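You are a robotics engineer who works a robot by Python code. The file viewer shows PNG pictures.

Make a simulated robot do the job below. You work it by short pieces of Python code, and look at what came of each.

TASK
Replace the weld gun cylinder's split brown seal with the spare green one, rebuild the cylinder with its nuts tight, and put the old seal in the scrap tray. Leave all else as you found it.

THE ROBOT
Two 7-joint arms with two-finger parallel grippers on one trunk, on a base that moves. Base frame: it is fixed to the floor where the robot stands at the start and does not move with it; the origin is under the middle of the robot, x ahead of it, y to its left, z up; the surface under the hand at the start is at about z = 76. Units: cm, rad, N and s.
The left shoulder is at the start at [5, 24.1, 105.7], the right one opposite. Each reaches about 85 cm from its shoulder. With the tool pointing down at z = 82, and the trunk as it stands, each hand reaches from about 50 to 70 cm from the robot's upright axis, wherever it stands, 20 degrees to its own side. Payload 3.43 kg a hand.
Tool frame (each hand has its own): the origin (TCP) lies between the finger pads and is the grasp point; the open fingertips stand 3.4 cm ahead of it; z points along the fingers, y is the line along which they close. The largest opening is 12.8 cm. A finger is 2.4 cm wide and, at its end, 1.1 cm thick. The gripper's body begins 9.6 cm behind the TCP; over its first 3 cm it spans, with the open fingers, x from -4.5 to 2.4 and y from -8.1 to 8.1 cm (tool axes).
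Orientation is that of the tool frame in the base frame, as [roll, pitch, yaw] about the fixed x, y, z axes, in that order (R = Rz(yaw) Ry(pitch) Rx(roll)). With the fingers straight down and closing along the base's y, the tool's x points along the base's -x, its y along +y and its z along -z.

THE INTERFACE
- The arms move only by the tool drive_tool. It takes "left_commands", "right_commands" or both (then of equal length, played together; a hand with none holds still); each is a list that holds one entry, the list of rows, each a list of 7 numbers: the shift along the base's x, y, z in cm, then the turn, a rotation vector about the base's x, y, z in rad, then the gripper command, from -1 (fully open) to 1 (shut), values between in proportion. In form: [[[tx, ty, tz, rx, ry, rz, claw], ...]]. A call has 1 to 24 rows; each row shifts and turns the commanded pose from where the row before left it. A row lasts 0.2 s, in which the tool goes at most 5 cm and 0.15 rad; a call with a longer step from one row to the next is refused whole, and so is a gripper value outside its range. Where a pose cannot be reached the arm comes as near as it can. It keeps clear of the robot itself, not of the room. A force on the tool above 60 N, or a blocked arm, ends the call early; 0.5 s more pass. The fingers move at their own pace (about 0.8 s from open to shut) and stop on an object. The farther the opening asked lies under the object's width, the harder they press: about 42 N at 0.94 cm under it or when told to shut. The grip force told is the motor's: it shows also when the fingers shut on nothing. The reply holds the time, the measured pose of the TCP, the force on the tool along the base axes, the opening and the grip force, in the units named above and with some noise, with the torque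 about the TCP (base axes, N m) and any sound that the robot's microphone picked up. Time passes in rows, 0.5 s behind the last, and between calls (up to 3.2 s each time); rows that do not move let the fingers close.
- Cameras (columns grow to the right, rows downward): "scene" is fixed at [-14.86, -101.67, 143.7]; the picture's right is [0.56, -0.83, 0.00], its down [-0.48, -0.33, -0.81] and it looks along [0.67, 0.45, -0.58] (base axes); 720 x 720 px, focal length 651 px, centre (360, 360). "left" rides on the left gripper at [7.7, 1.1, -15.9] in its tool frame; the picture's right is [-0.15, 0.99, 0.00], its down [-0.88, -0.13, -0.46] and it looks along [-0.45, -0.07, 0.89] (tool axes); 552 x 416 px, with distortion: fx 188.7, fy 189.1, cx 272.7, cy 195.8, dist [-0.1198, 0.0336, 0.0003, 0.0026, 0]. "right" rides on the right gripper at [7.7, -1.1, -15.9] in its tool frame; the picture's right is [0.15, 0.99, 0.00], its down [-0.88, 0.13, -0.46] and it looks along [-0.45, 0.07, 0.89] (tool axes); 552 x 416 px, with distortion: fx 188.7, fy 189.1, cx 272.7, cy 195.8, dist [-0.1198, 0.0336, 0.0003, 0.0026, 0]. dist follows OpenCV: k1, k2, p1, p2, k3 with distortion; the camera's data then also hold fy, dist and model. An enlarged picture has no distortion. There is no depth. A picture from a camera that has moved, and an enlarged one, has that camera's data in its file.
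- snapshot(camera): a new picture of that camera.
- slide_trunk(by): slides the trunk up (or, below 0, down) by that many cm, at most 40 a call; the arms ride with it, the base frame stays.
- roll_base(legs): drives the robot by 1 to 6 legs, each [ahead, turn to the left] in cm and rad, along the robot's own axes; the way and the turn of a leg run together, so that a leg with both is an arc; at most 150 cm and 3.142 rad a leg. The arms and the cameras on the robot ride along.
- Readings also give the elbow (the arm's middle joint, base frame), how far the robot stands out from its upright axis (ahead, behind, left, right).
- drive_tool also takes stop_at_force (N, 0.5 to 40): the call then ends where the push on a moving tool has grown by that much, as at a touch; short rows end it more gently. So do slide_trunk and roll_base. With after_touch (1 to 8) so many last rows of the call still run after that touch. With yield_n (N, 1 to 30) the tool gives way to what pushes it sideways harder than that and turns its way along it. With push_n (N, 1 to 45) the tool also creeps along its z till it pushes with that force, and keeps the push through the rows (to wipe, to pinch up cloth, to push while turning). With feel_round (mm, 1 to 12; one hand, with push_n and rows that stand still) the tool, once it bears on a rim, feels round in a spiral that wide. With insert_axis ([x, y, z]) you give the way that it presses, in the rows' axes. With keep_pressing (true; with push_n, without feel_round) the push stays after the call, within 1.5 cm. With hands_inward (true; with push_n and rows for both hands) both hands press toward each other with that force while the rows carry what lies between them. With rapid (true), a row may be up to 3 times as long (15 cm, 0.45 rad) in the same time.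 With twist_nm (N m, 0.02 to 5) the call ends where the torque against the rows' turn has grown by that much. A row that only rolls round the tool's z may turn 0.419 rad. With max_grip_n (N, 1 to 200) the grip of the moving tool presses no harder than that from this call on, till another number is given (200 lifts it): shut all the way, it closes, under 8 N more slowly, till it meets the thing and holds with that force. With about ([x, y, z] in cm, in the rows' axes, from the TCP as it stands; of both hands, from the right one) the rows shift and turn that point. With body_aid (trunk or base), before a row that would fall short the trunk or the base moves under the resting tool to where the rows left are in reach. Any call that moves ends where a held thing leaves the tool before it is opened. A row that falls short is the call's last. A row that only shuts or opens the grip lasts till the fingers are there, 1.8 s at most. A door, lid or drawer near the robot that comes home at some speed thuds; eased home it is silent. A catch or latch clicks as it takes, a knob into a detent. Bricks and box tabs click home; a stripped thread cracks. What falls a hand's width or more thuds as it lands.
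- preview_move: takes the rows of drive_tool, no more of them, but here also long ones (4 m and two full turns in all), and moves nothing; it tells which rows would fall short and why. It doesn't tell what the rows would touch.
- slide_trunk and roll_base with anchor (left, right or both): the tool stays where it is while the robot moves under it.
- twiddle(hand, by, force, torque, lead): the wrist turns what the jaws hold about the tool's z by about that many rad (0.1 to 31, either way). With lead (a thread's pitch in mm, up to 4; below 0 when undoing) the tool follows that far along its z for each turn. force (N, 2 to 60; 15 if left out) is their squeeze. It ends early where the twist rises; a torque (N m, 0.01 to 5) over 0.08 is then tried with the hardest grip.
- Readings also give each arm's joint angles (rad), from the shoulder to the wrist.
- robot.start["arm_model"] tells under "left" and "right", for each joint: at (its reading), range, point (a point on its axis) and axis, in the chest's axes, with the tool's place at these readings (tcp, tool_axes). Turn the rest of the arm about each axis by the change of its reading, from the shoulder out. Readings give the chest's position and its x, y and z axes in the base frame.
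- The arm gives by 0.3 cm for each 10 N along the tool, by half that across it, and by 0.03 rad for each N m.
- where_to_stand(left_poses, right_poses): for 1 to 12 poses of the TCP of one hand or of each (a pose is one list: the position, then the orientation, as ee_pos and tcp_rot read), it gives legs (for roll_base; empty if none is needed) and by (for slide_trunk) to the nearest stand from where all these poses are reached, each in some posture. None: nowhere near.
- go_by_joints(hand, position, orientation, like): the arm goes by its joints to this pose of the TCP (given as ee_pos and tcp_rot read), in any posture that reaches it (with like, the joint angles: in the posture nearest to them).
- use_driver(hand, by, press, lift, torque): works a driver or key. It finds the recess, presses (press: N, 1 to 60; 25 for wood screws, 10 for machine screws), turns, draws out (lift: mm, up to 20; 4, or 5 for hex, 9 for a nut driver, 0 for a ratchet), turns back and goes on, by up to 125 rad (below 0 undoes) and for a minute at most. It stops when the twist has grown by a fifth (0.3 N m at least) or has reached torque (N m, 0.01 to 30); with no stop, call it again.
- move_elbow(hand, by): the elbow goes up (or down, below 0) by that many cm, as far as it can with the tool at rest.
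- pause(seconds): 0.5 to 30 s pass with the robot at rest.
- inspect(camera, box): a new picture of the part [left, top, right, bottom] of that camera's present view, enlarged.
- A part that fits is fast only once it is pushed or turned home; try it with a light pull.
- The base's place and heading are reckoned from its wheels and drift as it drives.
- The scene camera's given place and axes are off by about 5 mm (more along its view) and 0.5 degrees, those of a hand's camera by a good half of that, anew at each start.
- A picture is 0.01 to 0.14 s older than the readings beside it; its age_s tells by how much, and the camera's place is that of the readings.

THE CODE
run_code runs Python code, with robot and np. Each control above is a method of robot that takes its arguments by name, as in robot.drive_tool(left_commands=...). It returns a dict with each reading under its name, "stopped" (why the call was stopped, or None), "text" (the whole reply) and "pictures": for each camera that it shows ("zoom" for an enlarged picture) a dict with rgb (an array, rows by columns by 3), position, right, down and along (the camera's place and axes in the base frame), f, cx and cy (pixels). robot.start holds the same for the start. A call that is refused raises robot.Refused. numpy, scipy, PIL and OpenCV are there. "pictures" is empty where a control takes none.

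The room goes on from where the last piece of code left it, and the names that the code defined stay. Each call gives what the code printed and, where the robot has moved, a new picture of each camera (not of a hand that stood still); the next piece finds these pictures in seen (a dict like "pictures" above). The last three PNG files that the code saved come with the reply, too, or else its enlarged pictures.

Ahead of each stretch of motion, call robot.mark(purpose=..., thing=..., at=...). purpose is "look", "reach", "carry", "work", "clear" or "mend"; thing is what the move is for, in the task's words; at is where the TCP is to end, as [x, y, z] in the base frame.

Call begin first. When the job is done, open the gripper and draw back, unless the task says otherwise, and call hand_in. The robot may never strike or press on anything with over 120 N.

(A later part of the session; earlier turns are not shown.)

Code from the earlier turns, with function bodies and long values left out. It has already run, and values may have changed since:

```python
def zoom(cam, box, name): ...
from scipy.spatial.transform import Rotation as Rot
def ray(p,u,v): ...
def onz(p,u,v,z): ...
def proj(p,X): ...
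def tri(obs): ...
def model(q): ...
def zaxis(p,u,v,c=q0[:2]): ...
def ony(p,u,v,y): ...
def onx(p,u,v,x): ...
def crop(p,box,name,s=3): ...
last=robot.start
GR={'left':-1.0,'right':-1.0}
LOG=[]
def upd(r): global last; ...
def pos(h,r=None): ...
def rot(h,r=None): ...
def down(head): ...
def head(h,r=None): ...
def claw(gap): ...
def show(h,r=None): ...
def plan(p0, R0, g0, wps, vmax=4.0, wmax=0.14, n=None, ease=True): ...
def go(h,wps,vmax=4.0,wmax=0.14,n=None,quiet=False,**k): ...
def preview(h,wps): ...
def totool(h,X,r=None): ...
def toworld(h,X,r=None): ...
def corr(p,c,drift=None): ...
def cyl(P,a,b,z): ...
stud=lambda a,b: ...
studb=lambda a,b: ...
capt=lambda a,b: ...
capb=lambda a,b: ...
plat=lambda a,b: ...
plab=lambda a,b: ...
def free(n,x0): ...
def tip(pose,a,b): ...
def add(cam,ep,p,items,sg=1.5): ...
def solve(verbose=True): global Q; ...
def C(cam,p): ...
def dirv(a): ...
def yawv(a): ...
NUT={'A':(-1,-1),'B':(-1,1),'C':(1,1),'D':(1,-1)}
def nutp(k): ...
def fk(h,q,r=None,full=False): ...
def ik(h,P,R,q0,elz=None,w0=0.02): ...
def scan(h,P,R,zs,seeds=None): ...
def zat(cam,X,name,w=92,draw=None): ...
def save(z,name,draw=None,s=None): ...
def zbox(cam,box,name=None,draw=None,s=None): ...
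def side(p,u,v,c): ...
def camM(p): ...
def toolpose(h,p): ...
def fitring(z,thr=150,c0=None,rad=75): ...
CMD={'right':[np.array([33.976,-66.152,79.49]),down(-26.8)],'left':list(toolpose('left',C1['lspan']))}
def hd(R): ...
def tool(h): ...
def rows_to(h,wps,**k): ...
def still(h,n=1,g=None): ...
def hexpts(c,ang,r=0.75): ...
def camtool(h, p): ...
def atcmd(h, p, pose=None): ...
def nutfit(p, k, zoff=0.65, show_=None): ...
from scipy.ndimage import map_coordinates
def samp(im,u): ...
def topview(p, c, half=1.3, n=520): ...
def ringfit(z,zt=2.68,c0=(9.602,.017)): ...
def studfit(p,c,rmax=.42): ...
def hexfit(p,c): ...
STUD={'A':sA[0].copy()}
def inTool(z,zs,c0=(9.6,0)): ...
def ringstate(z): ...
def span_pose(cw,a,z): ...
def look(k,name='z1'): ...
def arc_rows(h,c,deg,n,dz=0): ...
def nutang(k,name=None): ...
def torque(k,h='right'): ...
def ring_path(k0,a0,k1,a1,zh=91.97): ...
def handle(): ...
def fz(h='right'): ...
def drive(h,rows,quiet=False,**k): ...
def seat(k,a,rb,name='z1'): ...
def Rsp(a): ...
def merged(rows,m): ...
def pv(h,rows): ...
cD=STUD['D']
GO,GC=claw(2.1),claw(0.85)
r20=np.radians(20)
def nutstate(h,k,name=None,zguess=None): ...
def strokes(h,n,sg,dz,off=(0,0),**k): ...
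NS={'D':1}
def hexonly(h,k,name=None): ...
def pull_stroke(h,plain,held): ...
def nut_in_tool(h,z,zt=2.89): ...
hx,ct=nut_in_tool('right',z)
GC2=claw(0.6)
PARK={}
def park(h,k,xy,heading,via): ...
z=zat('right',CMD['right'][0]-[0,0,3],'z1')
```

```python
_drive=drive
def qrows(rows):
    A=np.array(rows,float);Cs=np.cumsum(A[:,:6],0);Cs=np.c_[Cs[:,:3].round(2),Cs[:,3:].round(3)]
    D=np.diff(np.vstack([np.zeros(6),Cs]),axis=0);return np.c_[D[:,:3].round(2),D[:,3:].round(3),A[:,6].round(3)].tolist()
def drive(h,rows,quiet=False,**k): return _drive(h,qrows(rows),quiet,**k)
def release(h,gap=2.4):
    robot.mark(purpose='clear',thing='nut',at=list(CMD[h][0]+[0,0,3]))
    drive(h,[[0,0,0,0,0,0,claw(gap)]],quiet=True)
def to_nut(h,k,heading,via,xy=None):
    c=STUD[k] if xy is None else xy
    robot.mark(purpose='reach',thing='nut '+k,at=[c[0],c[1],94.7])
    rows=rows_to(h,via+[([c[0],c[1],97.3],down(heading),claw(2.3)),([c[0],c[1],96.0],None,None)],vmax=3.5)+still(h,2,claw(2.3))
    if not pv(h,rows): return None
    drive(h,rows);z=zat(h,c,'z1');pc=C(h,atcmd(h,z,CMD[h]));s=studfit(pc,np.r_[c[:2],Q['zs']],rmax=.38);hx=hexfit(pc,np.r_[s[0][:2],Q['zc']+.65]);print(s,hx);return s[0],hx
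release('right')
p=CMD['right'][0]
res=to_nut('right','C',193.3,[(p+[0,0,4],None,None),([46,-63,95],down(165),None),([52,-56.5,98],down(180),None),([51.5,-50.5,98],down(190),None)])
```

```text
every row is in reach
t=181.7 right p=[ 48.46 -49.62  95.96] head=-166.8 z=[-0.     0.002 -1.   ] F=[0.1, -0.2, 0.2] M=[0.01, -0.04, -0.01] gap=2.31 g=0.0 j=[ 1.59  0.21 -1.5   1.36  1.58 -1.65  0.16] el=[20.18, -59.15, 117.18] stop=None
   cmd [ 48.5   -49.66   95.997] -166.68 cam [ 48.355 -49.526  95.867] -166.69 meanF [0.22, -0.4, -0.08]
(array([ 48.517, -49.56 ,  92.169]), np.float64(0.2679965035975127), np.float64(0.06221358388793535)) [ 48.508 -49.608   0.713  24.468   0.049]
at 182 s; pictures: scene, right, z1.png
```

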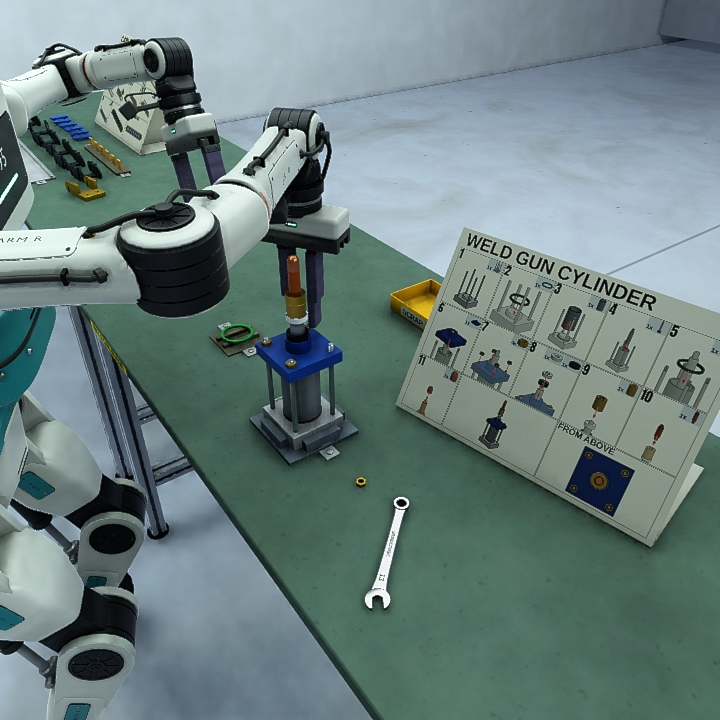

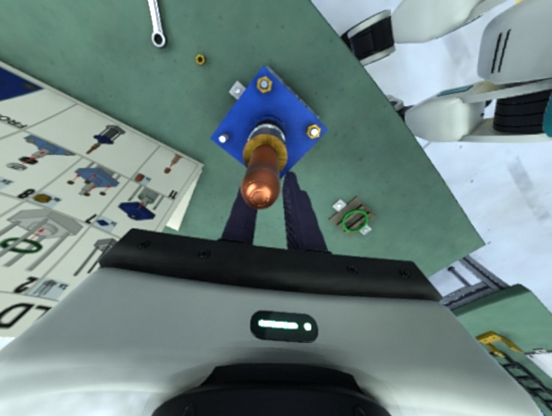

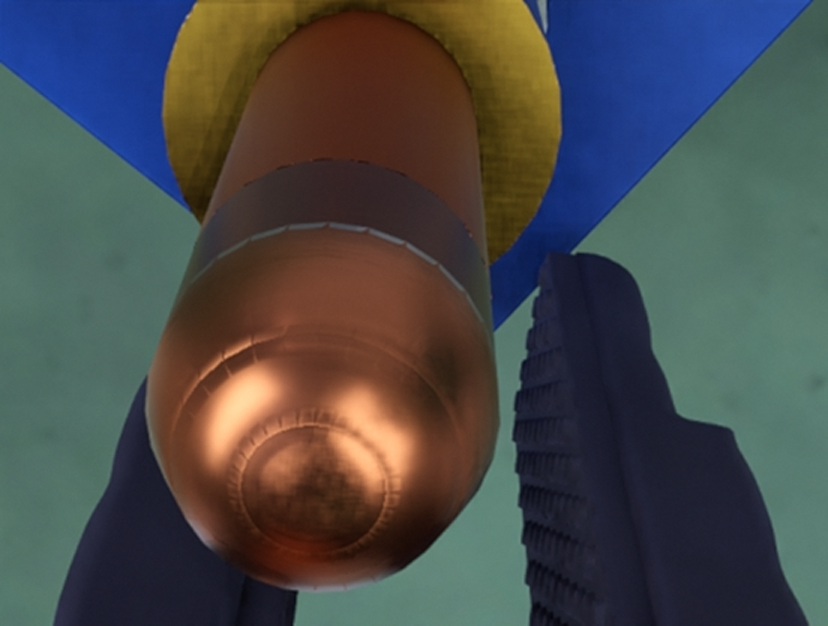

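```python
def via_others(h,k,ks):
    out=[]
    for j in ks:
        z=zat(h,stud(*NUT[j])(Q),None);pc=C(h,atcmd(h,z,CMD[h]));s=studfit(pc,stud(*NUT[j])(Q),rmax=.4)
        print(j,s)
        if s[2]<.012 and abs(s[1]-.3)<.02: out.append(s[0]-nutp(j)+nutp(k))
    return np.mean(out,0)
c=via_others('right','C','ABD');print(c)
def first_stroke(h,k,c,deg,z0=94.66):
    d=np.r_[c[:2],z0]-CMD[h][0];g=claw(2.2)
    robot.mark(purpose='work',thing='unscrew nut '+k,at=[c[0],c[1],95.5])
    drive(h,[[d[0],d[1],d[2]*.5,0,0,0,g],[0,0,d[2]*.3,0,0,0,g],[0,0,d[2]*.2,0,0,0,g]],stop_at_force=5,quiet=True)
    if last['stopped']: print(last['stopped']);return
    n=int(np.ceil(deg/20.01))
    drive(h,[[0,0,0,0,0,0,GC]]+[[0,0,.0208*deg/60/n,0,0,np.radians(deg)/n,GC]]*n+[[0,0,0,0,0,0,GO]]+[[0,0,0,0,0,-r20,GO]]*3)
first_stroke('right','C',c,41.7)
st=nutstate('right','C','z1');print(st)
```

```text
A (array([ 40.116, -53.924,  92.169]), np.float64(0.3003554946595558), np.float64(0.0039306621642863915))
B (array([ 42.357, -47.385,  92.169]), np.float64(0.29279631542087636), np.float64(0.059107480892498274))
D (array([ 46.405, -56.098,  92.169]), np.float64(0.30332433945328335), np.float64(0.0027928253496500577))
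[ 48.626 -49.922  92.169]
t=185.2 right p=[ 48.76 -49.84  94.64] head=174.6 z=[ 0.003 -0.004 -1.   ] F=[0.1, 0.6, 0.1] M=[-0.03, -0.03, -0.02] gap=2.14 g=0.0 j=[ 1.58  0.21 -1.52  1.35  1.57 -1.62  0.47] el=[20.1, -58.92, 116.17] stop=None
   cmd [ 48.63  -49.92   94.667] 175.04 cam [ 48.729 -49.74   94.573] 174.75 meanF None
{'stud': array([ 48.57 , -49.989]), 'r': np.float64(0.239), 'rise': np.float64(-0.279), 'ang': np.float64(55.0), 'ap': np.float64(0.658), 'res': np.float64(0.01), 'lat': 0.226}
at 185 s; pictures: scene, right, z1.png
```

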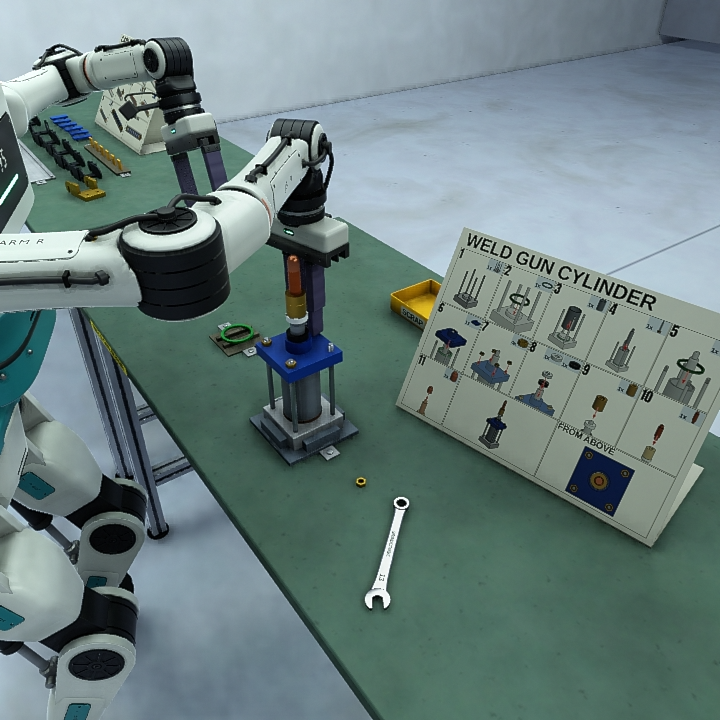

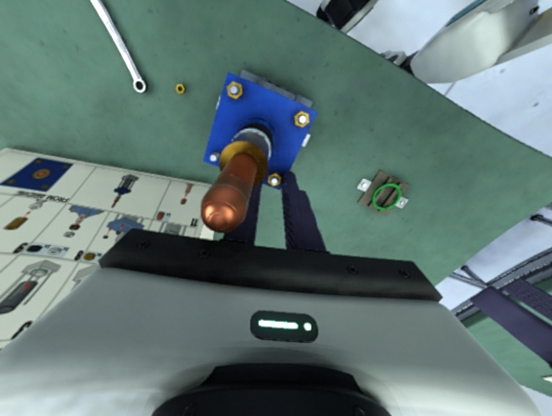

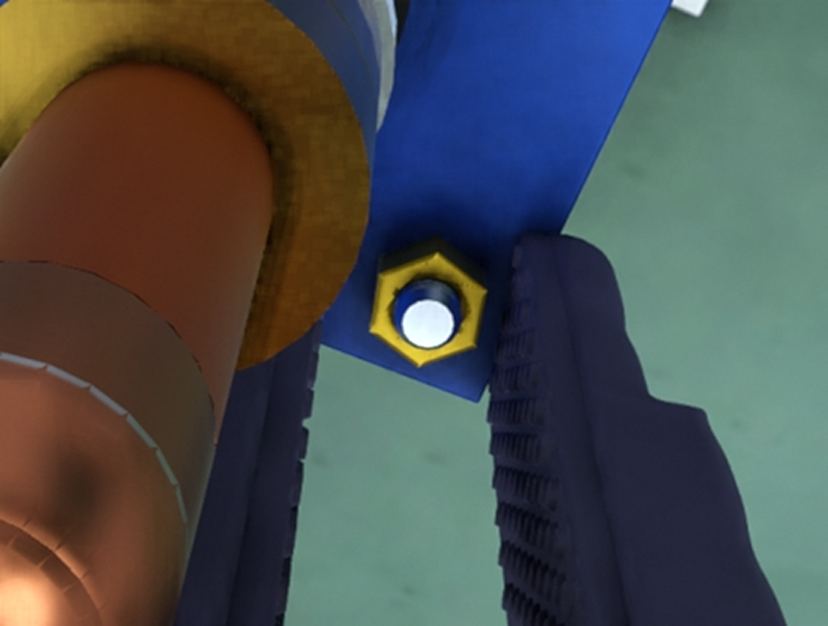

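```python
_studfit=studfit
def studfit(p,c,rmax=.4):
    im=p['rgb'].astype(float).mean(2);c=np.array(c,float);a=np.radians(np.arange(0,360,15));u=np.c_[np.cos(a),np.sin(a),0*a]
    G=np.array([[x,y,0] for x in np.arange(-.45,.46,.03) for y in np.arange(-.45,.46,.03)])
    def val(r):
        uv=proj(p,(c+G[:,None]+r*u[None]).reshape(-1,3));return map_coordinates(im,[uv[:,1],uv[:,0]],order=1).reshape(len(G),-1)
    sc=np.percentile(val(.255)-val(.345),25,axis=1)
    return _studfit(p,c+G[np.argmax(sc)],min(rmax,.36))
st=nutstate('right','C');print(st)
def run_off(h,k,n_calls,off):
    for i in range(n_calls):
        strokes(h,3,1,.0208,off=off);NS[k]+=3;off=(0,0)
        if NS[k]<17:
            st=nutstate(h,k,'z1');e=st['stud']-CMD[h][0][:2];print(NS[k],last['time_s'],last[h+'_force'],last['stopped'],st,e.round(2))
            bad=abs(st['rise']-NS[k]*.0208)>.12
        else:
            hx=hexonly(h,k,'z1');e=hx[:2]-CMD[h][0][:2];print(NS[k],last['time_s'],last[h+'_force'],last['stopped'],hx,e.round(2),pos(h));bad=False
        if np.linalg.norm(e)>.13: off=e*.6
        if last['stopped'] or bad or np.linalg.norm(e)>.35: print('halt');return False
    return True
NS['C']=1
if st['lat']<.03: run_off('right','C',9,st['stud']-CMD['right'][0][:2])
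zl_=zat('left',STUD['C'],'z3')
```

```text
{'stud': array([ 48.43 , -49.765]), 'r': np.float64(0.302), 'rise': np.float64(-0.013), 'ang': np.float64(54.7), 'ap': np.float64(0.648), 'res': np.float64(0.003), 'lat': 0.001}
4 193.1 [0.0, -0.8, -0.2] None {'stud': array([ 48.47 , -49.722]), 'r': np.float64(0.303), 'rise': np.float64(0.06), 'ang': np.float64(54.7), 'ap': np.float64(0.647), 'res': np.float64(0.003), 'lat': 0.0} [0.04 0.04]
7 200.8 [-0.1, -0.6, 0.0] None {'stud': array([ 48.626, -49.721]), 'r': np.float64(0.303), 'rise': np.float64(0.126), 'ang': np.float64(51.4), 'ap': np.float64(0.649), 'res': np.float64(0.003), 'lat': 0.002} [0.2  0.04]
10 208.7 [-0.7, 0.1, -0.2] None {'stud': array([ 48.479, -49.791]), 'r': np.float64(0.303), 'rise': np.float64(0.189), 'ang': np.float64(55.1), 'ap': np.float64(0.647), 'res': np.float64(0.003), 'lat': 0.0} [-0.07 -0.05]
13 216.6 [0.4, 0.0, -0.1] None {'stud': array([ 48.491, -49.75 ]), 'r': np.float64(0.304), 'rise': np.float64(0.245), 'ang': np.float64(54.8), 'ap': np.float64(0.65), 'res': np.float64(0.003), 'lat': 0.0} [-0.06 -0.01]
16 224.4 [-0.6, -0.7, -1.0] None {'stud': array([ 48.628, -49.756]), 'r': np.float64(0.305), 'rise': np.float64(0.308), 'ang': np.float64(55.5), 'ap': np.float64(0.654), 'res': np.float64(0.004), 'lat': 0.002} [ 0.08 -0.02]
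19 232.3 [-1.2, 0.1, 0.0] None [ 48.528 -49.772   0.65   54.788   0.003] [-0.02 -0.03] [ 48.65 -49.75  95.  ]
22 240.8 [-1.1, 0.5, 0.3] None [ 48.531 -49.786   0.649  55.385   0.003] [-0.02 -0.05] [ 48.63 -49.74  95.04]
25 248.9 [-1.1, 0.4, -0.5] None [ 48.529 -49.781   0.649  54.182   0.004] [-0.02 -0.04] [ 48.59 -49.64  95.07]
28 256.6 [0.0, 0.1, -0.2] None [ 48.498 -49.741   0.648  55.028   0.003] [-0.05 -0.  ] [ 48.67 -49.79  95.19]
at 257 s; pictures: scene, right, z1.png, z3.png
```

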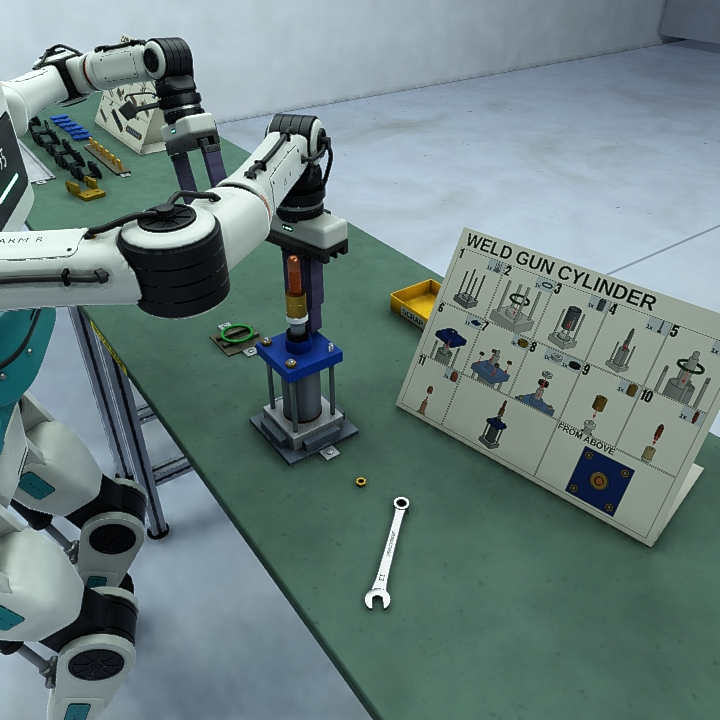

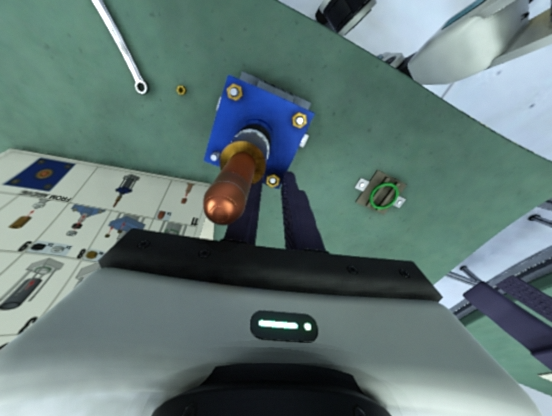

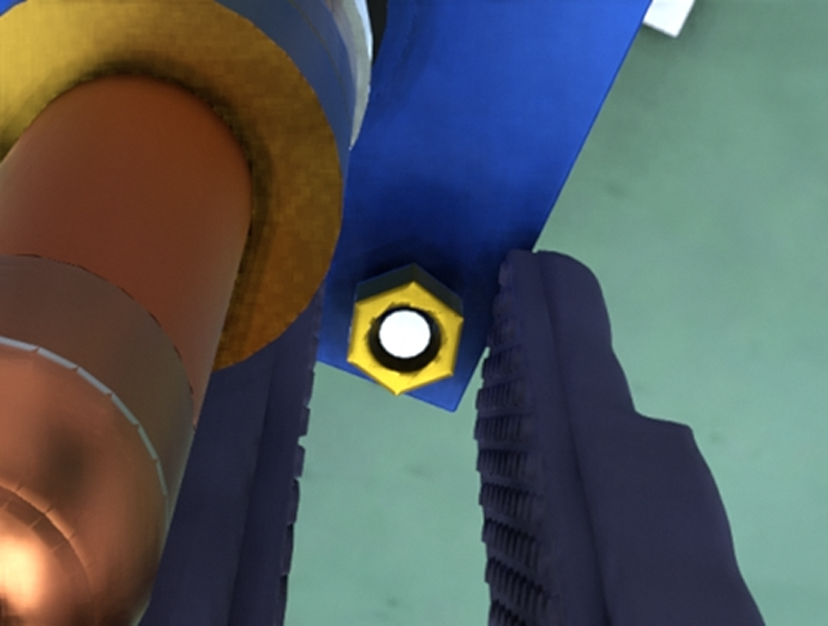

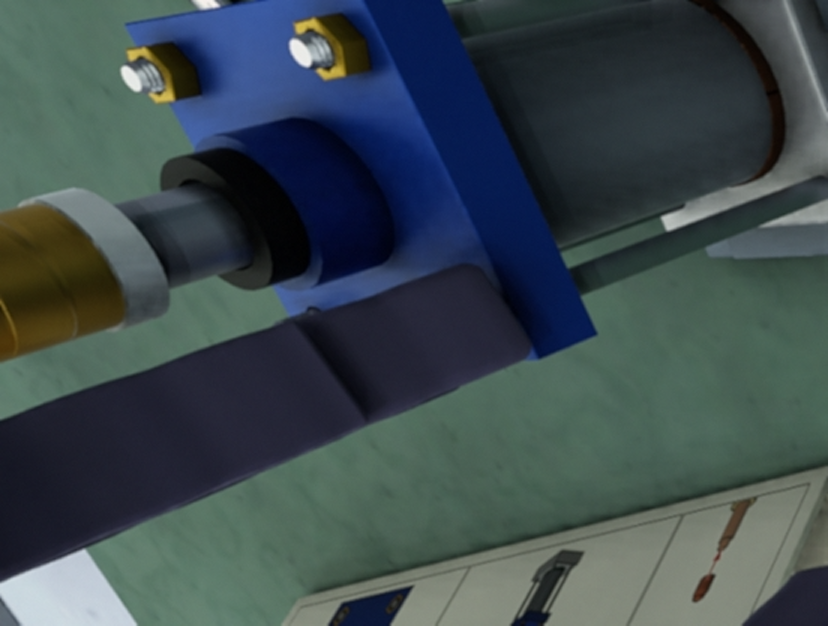

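```python
def finish_off(h,k,plain=0):
    held=False
    for i in range(10):
        pull_stroke(h,plain,held);held=True;NS[k]+=1+plain;print(NS[k],last['time_s'],last.get(h+'_mean force'),last[h+'_finger_gap'],last[h+'_grip_force'],last['stopped'],CMD[h][0]);plain=0
        if last['stopped']: return False
        if fz(h)>-1.5: break
    drive(h,[[0,0,.3,0,0,0,GC2],[0,0,.6,0,0,0,GC2]],stop_at_force=4,quiet=True)
    z=zat(h,CMD[h][0]-[0,0,3],'z1');print('in hand',nut_in_tool(h,z)[0],last[h+'_finger_gap'],last['stopped']);return not last['stopped']
finish_off('right','C')
zl_=zat('left',STUD['C'],'z3')
```

```text
29 258.4 [0.26, 0.39, -4.82] 1.24 15.1 None [ 48.55  -49.74   95.428]
30 262.5 [-0.02, 0.12, -0.05] 1.24 14.7 None [ 48.55  -49.74   95.448]
in hand [ 0.013 -0.02   0.642  0.667  0.011] 1.22 None
at 263 s; pictures: scene, right, z1.png, z3.png
```

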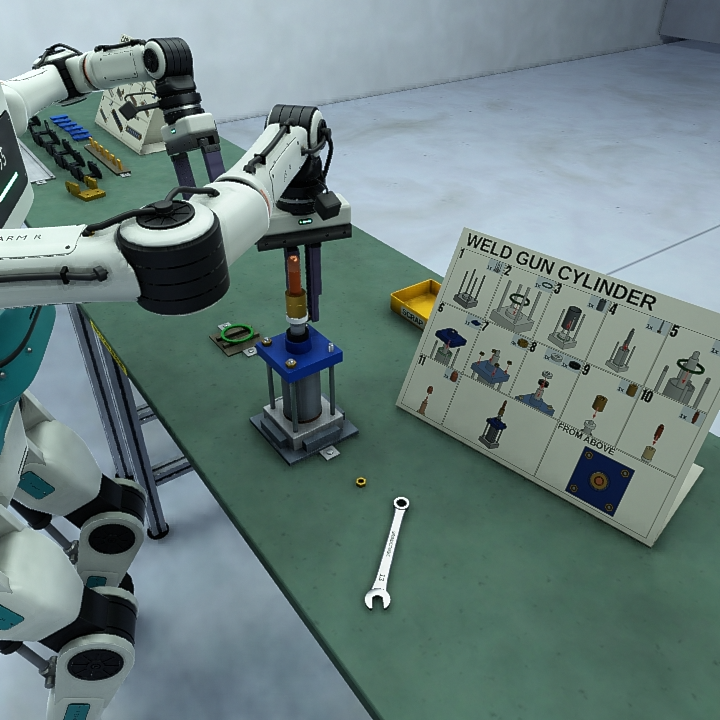

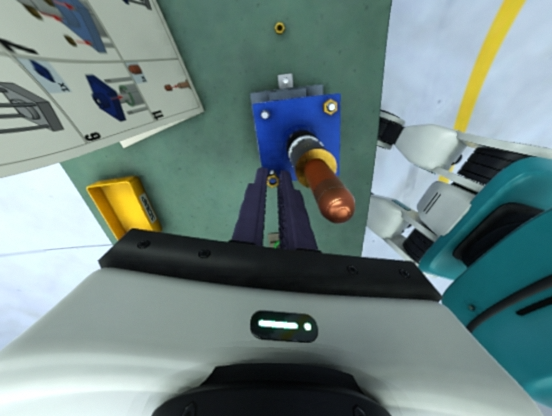

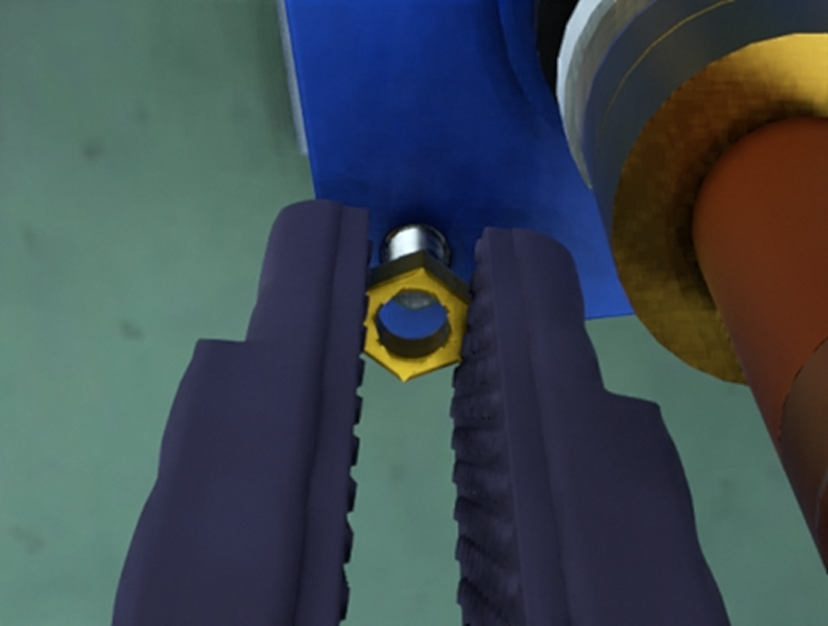

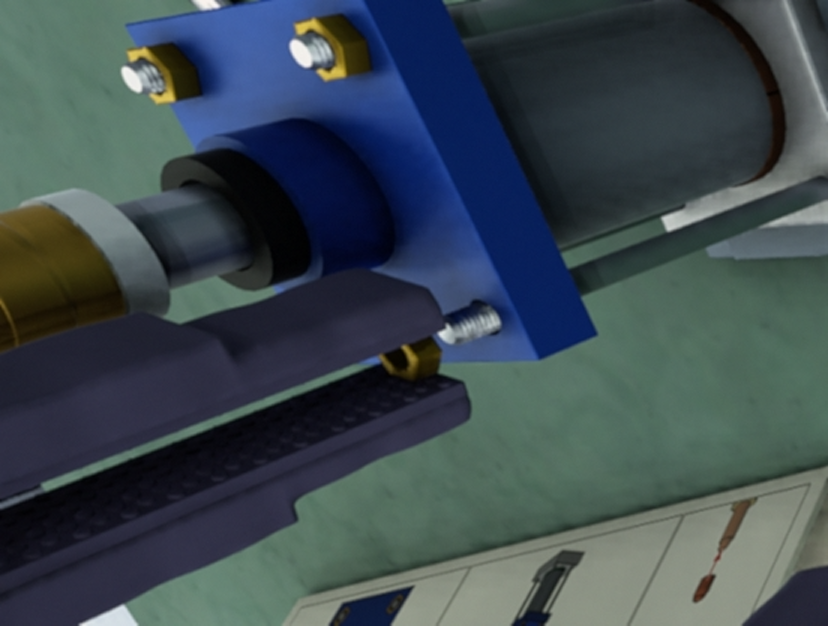

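```python
STUD['C'][:2]=[48.53,-49.76];STUD['D'][:2]=[46.33,-55.86]
def park(h,k,xy,heading,via,zc=79.5):
    robot.mark(purpose='carry',thing='nut to the bench',at=[xy[0],xy[1],zc])
    rows=rows_to(h,via+[([xy[0],xy[1],84],down(heading),None),([xy[0],xy[1],zc+.8],None,None)],vmax=3.5)
    if not pv(h,rows): return False
    drive(h,rows,quiet=True)
    if last['stopped']: print(last['stopped']);return False
    drive(h,[[0,0,-.25,0,0,0,GR[h]]]*2+[[0,0,-.12,0,0,0,GR[h]]]*4,stop_at_force=2.5)
    PARK[k]=dict(h=h,p=CMD[h][0].copy(),hd=heading);return True
ok=park('right','C',(50,-36),255,[([49.8,-46,97.3],None,None),([50.3,-38,95.5],down(250),None),([50,-36,90],down(255),None)])
z=zat('right',CMD['right'][0]-[0,0,3],'z1');print(nut_in_tool('right',z)[0])
```

```text
every row is in reach
t=267.6 right p=[ 49.94 -35.86  79.43] head=-105.3 z=[ 0.001 -0.001 -1.   ] F=[-0.6, 0.3, 0.9] M=[0.01, 0.03, 0.02] gap=1.22 g=22.2 j=[ 1.34 -0.07 -1.72  1.32  1.38 -1.39 -0.65] el=[25.64, -52.39, 108.72] stop=stopped in row 6 (right hand): the force on the tool changed by as much as was asked; the commanded pose now lies on the row's line, as far along as the tool got
   cmd [ 50.    -36.     79.423] -104.98 cam [ 50.144 -35.9    79.413] -105.19 meanF None
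[-0.009 -0.008  0.619  0.383  0.013]
at 268 s; pictures: scene, right, z1.png
```

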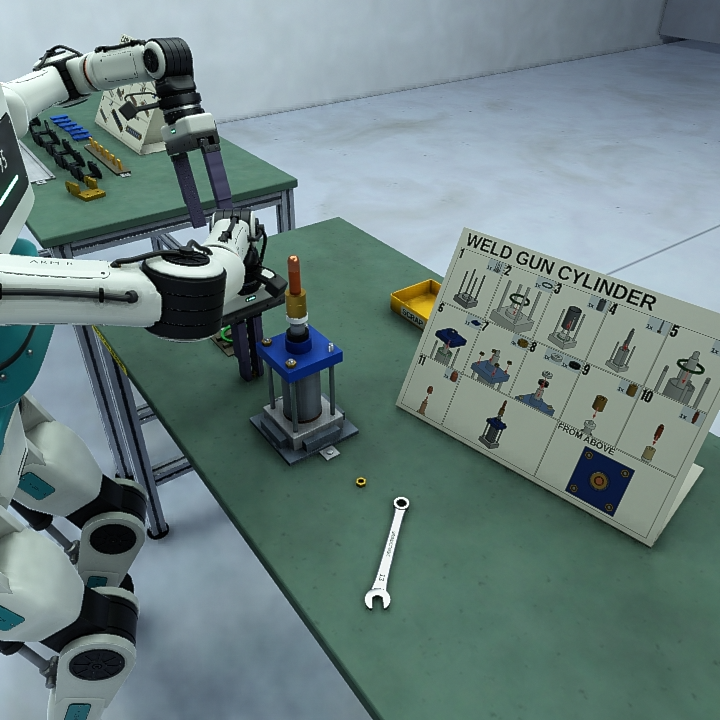

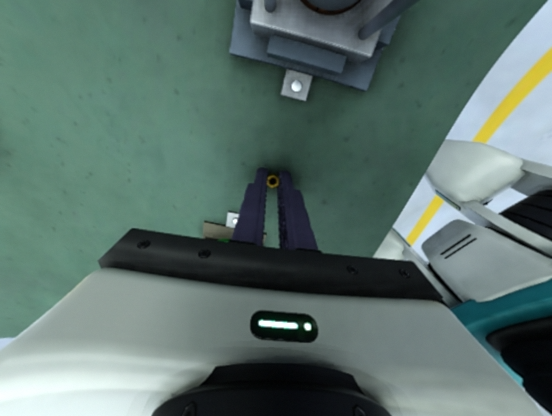

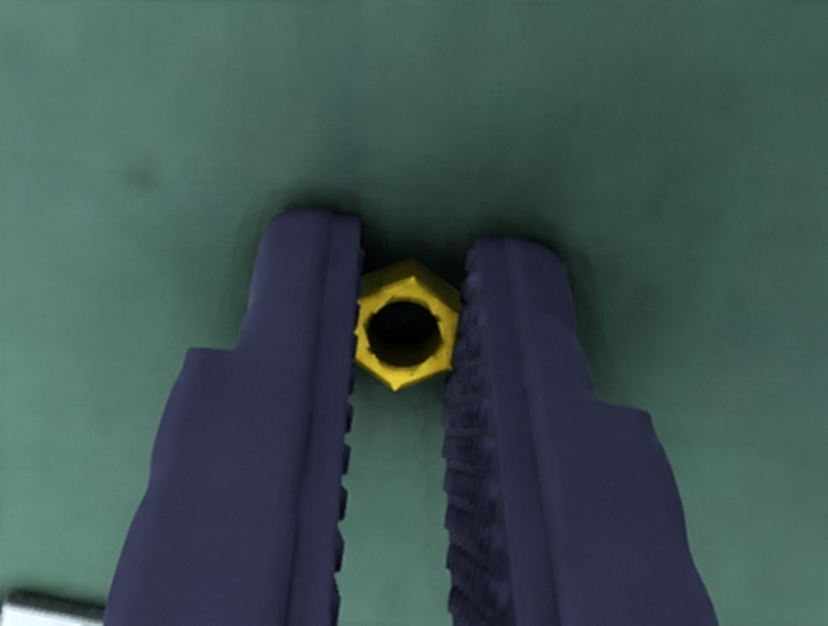

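```python
release('right');p=CMD['right'][0]
res=to_nut('right','B',312.7,[(p+[0,0,5],None,None),([47.5,-37.5,94],down(280),None),([43.5,-43.5,98],down(305),None)])
if res and res[1][4]<.015 and np.linalg.norm(res[0][:2]-STUD['B'][:2])<.35:
    hh=300+res[1][3];print(hh)
    first_stroke('right','B',res[0],325-312.7)
    st=nutstate('right','B','z1');print(st)
```

```text
every row is in reach
t=271.1 right p=[ 42.37 -47.49  95.85] head=-47.4 z=[-0.001  0.002 -1.   ] F=[-0.1, -1.0, -0.2] M=[-0.01, -0.03, -0.02] gap=2.34 g=0.1 j=[ 1.58  0.36 -1.48  1.69  1.59 -1.67 -1.76] el=[16.02, -61.57, 116.72] stop=None
   cmd [ 42.36  -47.57   96.003] -47.28 cam [ 42.521 -47.459  95.79 ] -47.17 meanF [0.06, 0.22, -0.03]
(array([ 42.212, -47.584,  92.169]), np.float64(0.30284611660110394), np.float64(0.002506641434274759)) [ 42.222 -47.594   0.654  12.371   0.004]
312.37101825254666
t=274.7 right p=[ 42.26 -47.48  94.64] head=-95.3 z=[ 0.003  0.002 -1.   ] F=[-0.2, 0.4, -0.2] M=[-0.02, 0.01, 0.02] gap=2.15 g=0.1 j=[ 1.57  0.37 -1.5   1.7   1.57 -1.63 -0.92] el=[15.82, -61.72, 116.2] stop=None
   cmd [ 42.21  -47.58   94.663] -95.01 cam [ 42.31  -47.531  94.604] -95.17 meanF None
{'stud': array([ 42.328, -47.52 ]), 'r': np.float64(0.304), 'rise': np.float64(-0.028), 'ang': np.float64(25.1), 'ap': np.float64(0.65), 'res': np.float64(0.004), 'lat': 0.001}
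at 275 s; pictures: scene, right, z1.png
```

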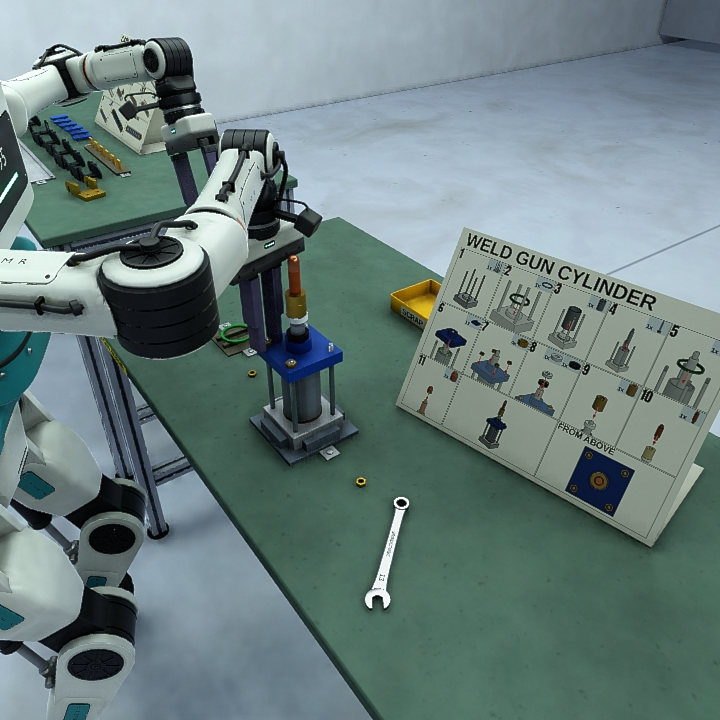

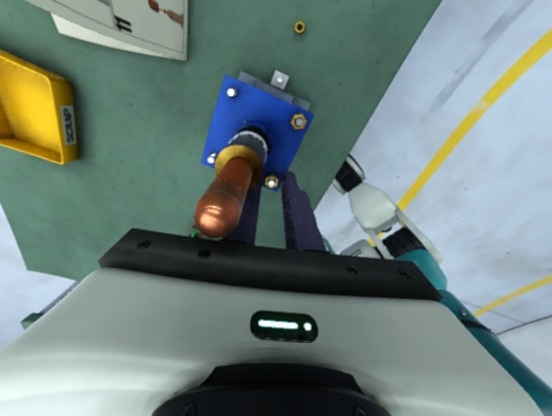

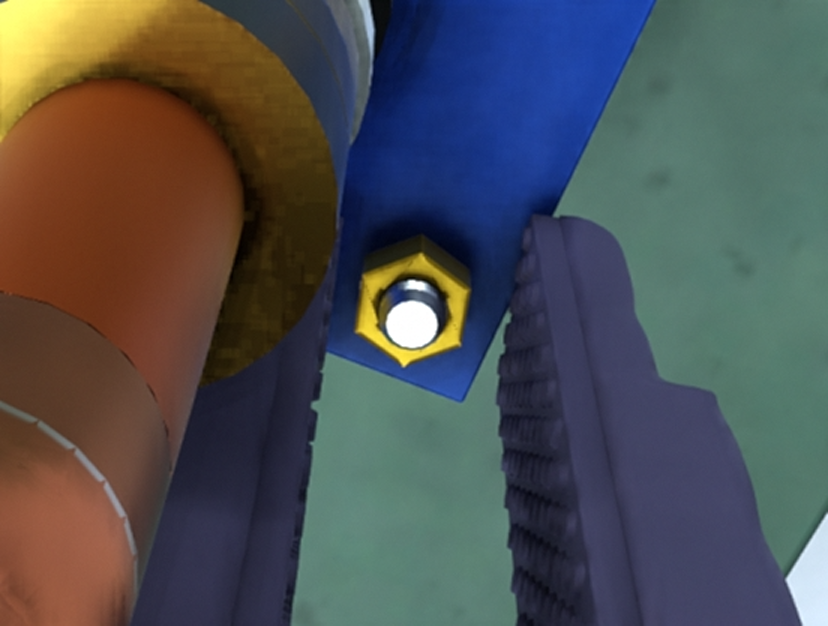

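```python
NS['B']=0
ok=run_off('right','B',9,(st['stud']-CMD['right'][0][:2])*.7)
if ok: ok=finish_off('right','B',plain=2)
```

```text
3 283.0 [-1.0, -0.2, -0.8] None {'stud': array([ 42.301, -47.518]), 'r': np.float64(0.302), 'rise': np.float64(0.036), 'ang': np.float64(24.5), 'ap': np.float64(0.65), 'res': np.float64(0.004), 'lat': 0.001} [0.01 0.02]
6 291.2 [-0.3, 0.4, 0.9] None {'stud': array([ 42.283, -47.548]), 'r': np.float64(0.303), 'rise': np.float64(0.105), 'ang': np.float64(25.3), 'ap': np.float64(0.649), 'res': np.float64(0.004), 'lat': 0.001} [-0.01 -0.01]
9 299.5 [0.4, -1.0, 0.5] None {'stud': array([ 42.316, -47.551]), 'r': np.float64(0.303), 'rise': np.float64(0.163), 'ang': np.float64(25.6), 'ap': np.float64(0.651), 'res': np.float64(0.004), 'lat': 0.002} [ 0.03 -0.01]
12 308.0 [0.1, 0.2, -0.4] None {'stud': array([ 42.3  , -47.509]), 'r': np.float64(0.302), 'rise': np.float64(0.227), 'ang': np.float64(24.8), 'ap': np.float64(0.648), 'res': np.float64(0.003), 'lat': 0.001} [0.01 0.03]
15 315.5 [-0.3, -0.9, 0.5] None {'stud': array([ 42.263, -47.502]), 'r': np.float64(0.304), 'rise': np.float64(0.29), 'ang': np.float64(23.8), 'ap': np.float64(0.651), 'res': np.float64(0.003), 'lat': 0.0} [-0.03  0.04]
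18 323.7 [-0.8, 0.0, 0.3] None [ 42.307 -47.511   0.65   25.006   0.003] [0.02 0.03] [ 42.36 -47.46  95.01]
21 331.8 [0.3, 0.5, 0.1] None [ 42.277 -47.498   0.65   25.195   0.003] [-0.01  0.04] [ 42.37 -47.47  95.03]
24 339.7 [0.0, -0.5, 0.2] None [ 42.321 -47.506   0.65   25.277   0.003] [0.03 0.03] [ 42.36 -47.56  95.09]
27 347.7 [0.6, 0.3, -0.4] None [ 42.282 -47.518   0.651  22.625   0.003] [-0.01  0.02] [ 42.41 -47.55  95.14]
30 354.5 [-0.25, 0.2, -0.24] 1.27 15.1 None [ 42.29  -47.54   95.463]
in hand [ 0.013 -0.017  0.637 59.964  0.011] 1.25 None
at 356 s; pictures: scene, right, z1.png
```

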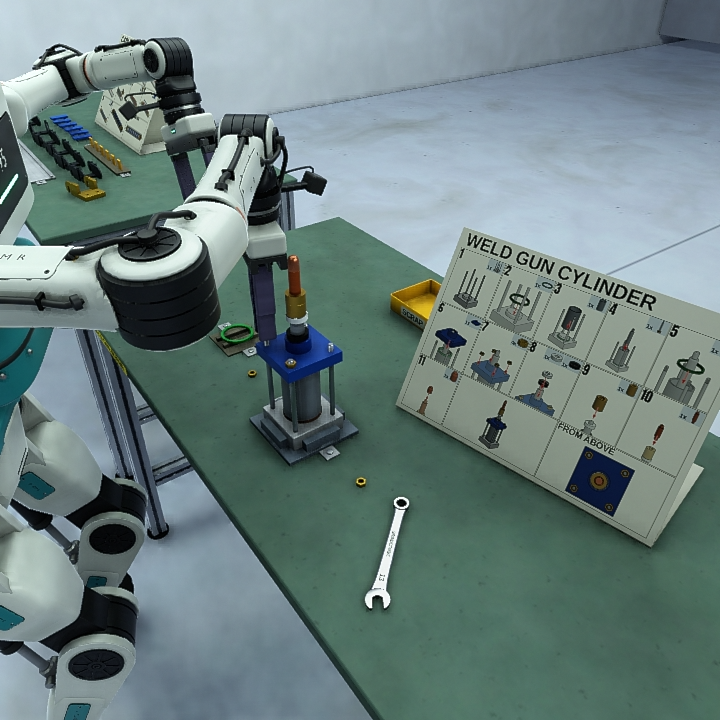

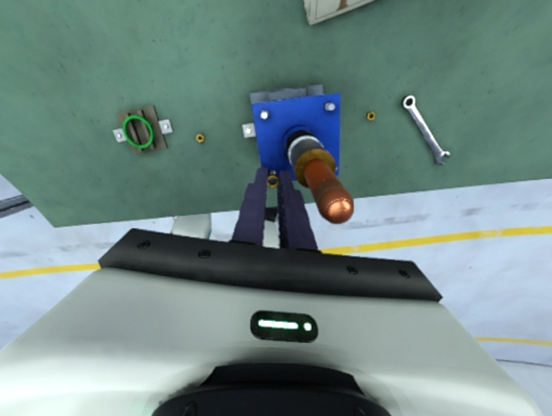

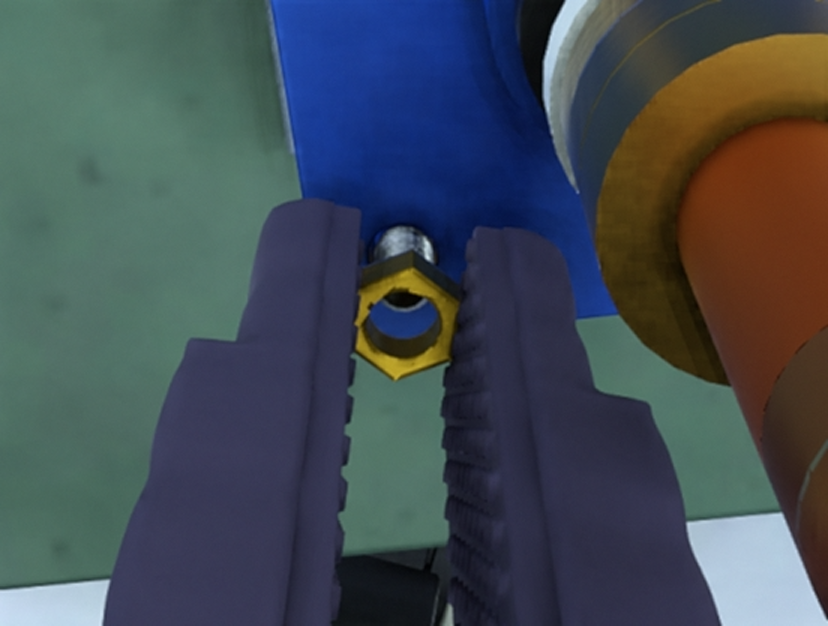

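```python
STUD['B'][:2]=[42.30,-47.52]
def side(a):  # fingers level along heading a, camera up
    z_=dirv(a);x_=np.array([0,0,1.]);return Rot.from_matrix(np.c_[x_,np.cross(z_,x_),z_])
def scan2(h,P,R,zs,seeds):
    for z in zs:
        seen_=[]
        for sd_ in seeds:
            q,e,el=ik(h,np.array(P,float),R,np.array(sd_,float),z)
            if e<.05 and abs(el[2]-z)<1.5 and not any(np.abs(q-x).max()<.1 for x in seen_): seen_.append(q);print('  ',z,q.round(2),el.round(1))
        if not seen_: print('  ',z,'none')
SR=[[1.3,.5,-1.4,1.6,1.5,-1.5,j] for j in(-2.5,0,2.5)]+[[.5,.8,-.8,1.6,j5,j6,j7] for j5 in(-1,1) for j6 in(-1,1) for j7 in(-1.5,1.5)]
for hh in(-5,55): print('right A',hh);scan2('right',[40.15,-53.7,94.7],down(hh),[106,116,126,133],SR[:3])
for hh in(-5,55): print('left A',hh);scan2('left',[40.15,-53.7,94.7],down(hh),[110,116],[[1.4,.2,-1.4,1.2,1.6,-1.6,j] for j in(-2,0,2)])
CC=np.array([44.35,-51.7,0]);ua=np.degrees(Q['yaw'])+45;U=dirv(ua)
for P in(CC-2.5*U+[0,0,87.2],CC-12*U+[0,0,87.2],CC-2.5*U+[0,0,102],np.array([35,-68,102])-2.5*U): print('side',P);scan2('right',P,side(ua),[92,100,108],SR[3:])
```

```text
right A -5
   106 [ 1.19  0.4  -0.99  1.68  1.23 -2.01 -2.72] [ 13.6 -61.  106.2]
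   116 [ 1.56  0.51 -1.49  1.68  1.57 -1.65 -2.66] [ 11.8 -63.5 116. ]
   126 [ 1.95  0.45 -2.    1.68  1.89 -1.29 -2.71] [ 12.2 -61.6 126. ]
   133 [ 2.21  0.28 -2.37  1.68  2.23 -1.02 -2.87] [ 14.1 -56.9 133. ]
right A 55
   106 [ 1.19  0.4  -0.99  1.68  1.23 -2.01  2.52] [ 13.6 -61.  106.2]
   116 [ 1.56  0.51 -1.49  1.68  1.57 -1.65  2.58] [ 11.8 -63.5 116. ]
   126 [ 1.95  0.45 -2.    1.68  1.89 -1.29  2.52] [ 12.2 -61.6 126. ]
   133 [ 2.21  0.28 -2.37  1.68  2.23 -1.02  2.37] [ 14.1 -56.9 133. ]
left A -5
   110 [ 1.33 -0.23 -1.13  1.08  1.11 -1.88 -1.27] [ 49.3 -26.3 110. ]
   116 [ 1.56 -0.17 -1.48  1.08  1.51 -1.65 -1.21] [ 51.2 -25.9 116. ]
left A 55
   110 [ 1.33 -0.23 -1.13  1.08  1.11 -1.88 -0.23] [ 49.3 -26.3 110. ]
   116 [ 1.56 -0.17 -1.48  1.08  1.51 -1.65 -0.16] [ 51.2 -25.9 116. ]
side [ 42.085 -52.759  87.2  ]
   92 [ 0.2   0.67 -0.54  1.61 -0.78  0.77 -1.73] [ -7.  -52.1  92. ]
   92 [ 0.2   0.67 -0.54  1.61  2.36 -0.77  1.41] [ -7.  -52.1  92. ]
   100 [ 0.62  0.92 -1.23  1.61  0.05  0.62 -2.31] [ -6.3 -59.8 100. ]
   108 [ 1.22  0.89 -2.07  1.61 -2.32 -0.78  0.29] [ -1.  -64.3 108. ]
   108 [ 1.22  0.89 -2.07  1.61  0.82  0.79 -2.85] [ -1.  -64.3 108. ]
side [ 33.479 -56.781  87.2  ]
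   92 [-0.04  0.69 -0.18  1.62 -0.83  1.04 -1.7 ] [-11.8 -49.1  92. ]
   92 [-0.04  0.69 -0.18  1.63  2.31 -1.04  1.44] [-11.8 -49.1  92. ]
   100 [ 0.24  1.04 -0.78  1.62 -0.2   0.84 -2.13] [-13.2 -56.7 100. ]
   108 [ 1.02  1.14 -1.85  1.63 -2.66 -0.89  0.52] [ -9.2 -62.5 108. ]
   108 [ 1.02  1.14 -1.85  1.62  0.48  0.89 -2.63] [ -9.2 -62.5 108. ]
side [ 42.085 -52.759 102.   ]
   92 [ 0.24  0.63 -0.24  1.96 -1.23  0.83 -1.03] [ -5.8 -52.6  92. ]
   92 [ 0.24  0.63 -0.24  1.96  1.91 -0.83  2.11] [ -5.8 -52.6  92. ]
   100 [ 0.46  0.96 -0.67  1.96 -0.72  0.52 -1.37] [ -9.  -58.9 100. ]
   100 [ 0.46  0.96 -0.67  1.96  2.42 -0.52  1.78] [ -9.  -58.9 100. ]
   108 [ 0.96  1.13 -1.32  1.96  0.07  0.41 -2.03] [ -8.8 -62.7 108. ]
side [ 32.735 -69.059 102.   ]
   92 [ 0.38  0.51  0.27  1.47 -1.21  1.52 -1.17] [ -1.4 -53.7  92. ]
   92 [ 0.38  0.51  0.27  1.47  1.93 -1.52  1.97] [ -1.4 -53.7  92. ]
   100 [ 0.38  0.96 -0.26  1.47 -0.63  1.15 -1.46] [-10.3 -58.3 100. ]
   100 [ 0.38  0.96 -0.26  1.47  2.51 -1.15  1.68] [-10.3 -58.3 100. ]
   108 [ 0.75  1.22 -0.95  1.47 -0.13  1.03 -1.79] [-12.1 -61.3 108. ]
at 356 s; pictures: none, as the robot has not moved
```

```python
ok=park('right','B',(34.3,-65.3),-35,[([38.5,-46.5,97.3],None,None),([33.5,-53,96],None,None),([33.3,-62,90],None,None)])
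z=zat('right',CMD['right'][0]-[0,0,3],'z1');print(nut_in_tool('right',z)[0])
def simjoint(h,qa,qb,n=11):
    for s_ in np.linspace(0,1,n):
        p,R,pts=fk(h,qa+(qb-qa)*s_,full=True);sg=1 if h=='left' else -1
        K=np.array([p+R.apply(x) for x in[(a,b,c) for a in(-1.2,1.2) for b in(-4.5,4.5) for c in(3.4,-3)]+[(a,b,c) for a in(-2.4,2.4) for b in(-6.5,6.5) for c in(-9.6,-14.5)]+[(-4.5,0,-10),(-4.5,0,-14),(10,sg,-17),(8,sg,-15),(8,sg,-19)]])
        d=np.hypot(*(K[:,:2]-CC[:2]).T);dd=np.where(K[:,2]<93,d-6.4,np.where(K[:,2]<107,d-1.5,99))
        print(round(s_,1),p.round(1),R.as_matrix()[:,2].round(2),'minz',K[:,2].min().round(1),'cyl',dd.min().round(1),'el',pts[3].round(0),'wr',pts[5].round(0))
PRE=CC-12.5*U+[0,0,87.2]
qa,e,el=ik('right',np.array([32.5,-65.3,86]),down(-35),np.array(last['right_joint angles']));print(qa,e)
qs,e,el=ik('right',PRE,side(ua),np.array([.2,.9,-.6,1.62,-.4,.9,-2.0]),98);print(qs,e,el)
simjoint('right',qa,qs)
```

```text
every row is in reach
t=359.5 right p=[ 34.53 -65.46  79.43] head=-35.3 z=[-0.     0.001 -1.   ] F=[-0.7, -0.4, 2.8] M=[0.0, 0.0, -0.02] gap=1.25 g=24.3 j=[ 1.31  0.72 -1.6   1.5   1.39 -1.36 -2.49] el=[4.99, -64.36, 109.31] stop=None
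   cmd [ 34.3   -65.3    79.323] -35.02 cam [ 34.301 -65.35   79.484] -35.13 meanF None
[ 0.012 -0.013  0.638 59.519  0.014]
[ 1.417  0.813 -1.554  1.641  1.458 -1.484 -2.467] 4.499038800108326e-06
[ 0.111  0.98  -0.576  1.633 -0.361  0.87  -2.005] 3.7052370505508734e-06 [-13.73  -55.003  98.   ]
0.0 [ 32.5 -65.3  86. ] [-0.  0. -1.] minz 82.6 cyl 7.1 el [  3. -65. 112.] wr [ 33. -65. 110.]
0.1 [ 37.2 -67.6  84.1] [ 0.24 -0.08 -0.97] minz 80.2 cyl 6.3 el [  2. -65. 110.] wr [ 32. -66. 107.]
0.2 [ 41.2 -69.8  83.7] [ 0.46 -0.16 -0.87] minz 79.5 cyl 4.9 el [  0. -64. 107.] wr [ 30. -66. 104.]
0.3 [ 44.  -71.8  84.5] [ 0.64 -0.23 -0.73] minz 80.2 cyl 5.7 el [ -1. -63. 105.] wr [ 29. -66. 102.]
0.4 [ 45.5 -73.   86. ] [ 0.78 -0.27 -0.56] minz 81.9 cyl 6.4 el [ -2. -63. 103.] wr [ 27. -67.  99.]
0.5 [ 45.9 -73.1  87.9] [ 0.89 -0.27 -0.38] minz 84.2 cyl 6.8 el [ -4. -61. 102.] wr [ 25. -67.  97.]
0.6 [ 45.3 -72.   89.5] [ 0.95 -0.21 -0.21] minz 86.5 cyl 7.0 el [ -6. -60. 100.] wr [ 23. -67.  95.]
0.7 [ 43.6 -69.6  90.5] [ 0.99 -0.11 -0.08] minz 86.9 cyl 7.0 el [ -8. -59.  99.] wr [ 20. -67.  92.]
0.8 [ 41.1 -66.1  90.5] [1.   0.05 0.01] minz 86.0 cyl 3.2 el [-10. -58.  98.] wr [ 18. -67.  90.]
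0.9 [ 37.6 -61.7  89.4] [0.97 0.23 0.03] minz 84.5 cyl 0.1 el [-12. -56.  98.] wr [ 15. -67.  89.]
1.0 [ 33.  -57.   87.2] [0.91 0.42 0.  ] minz 82.7 cyl 3.8 el [-14. -55.  98.] wr [ 12. -67.  87.]
at 360 s; pictures: scene, right, z1.png
```

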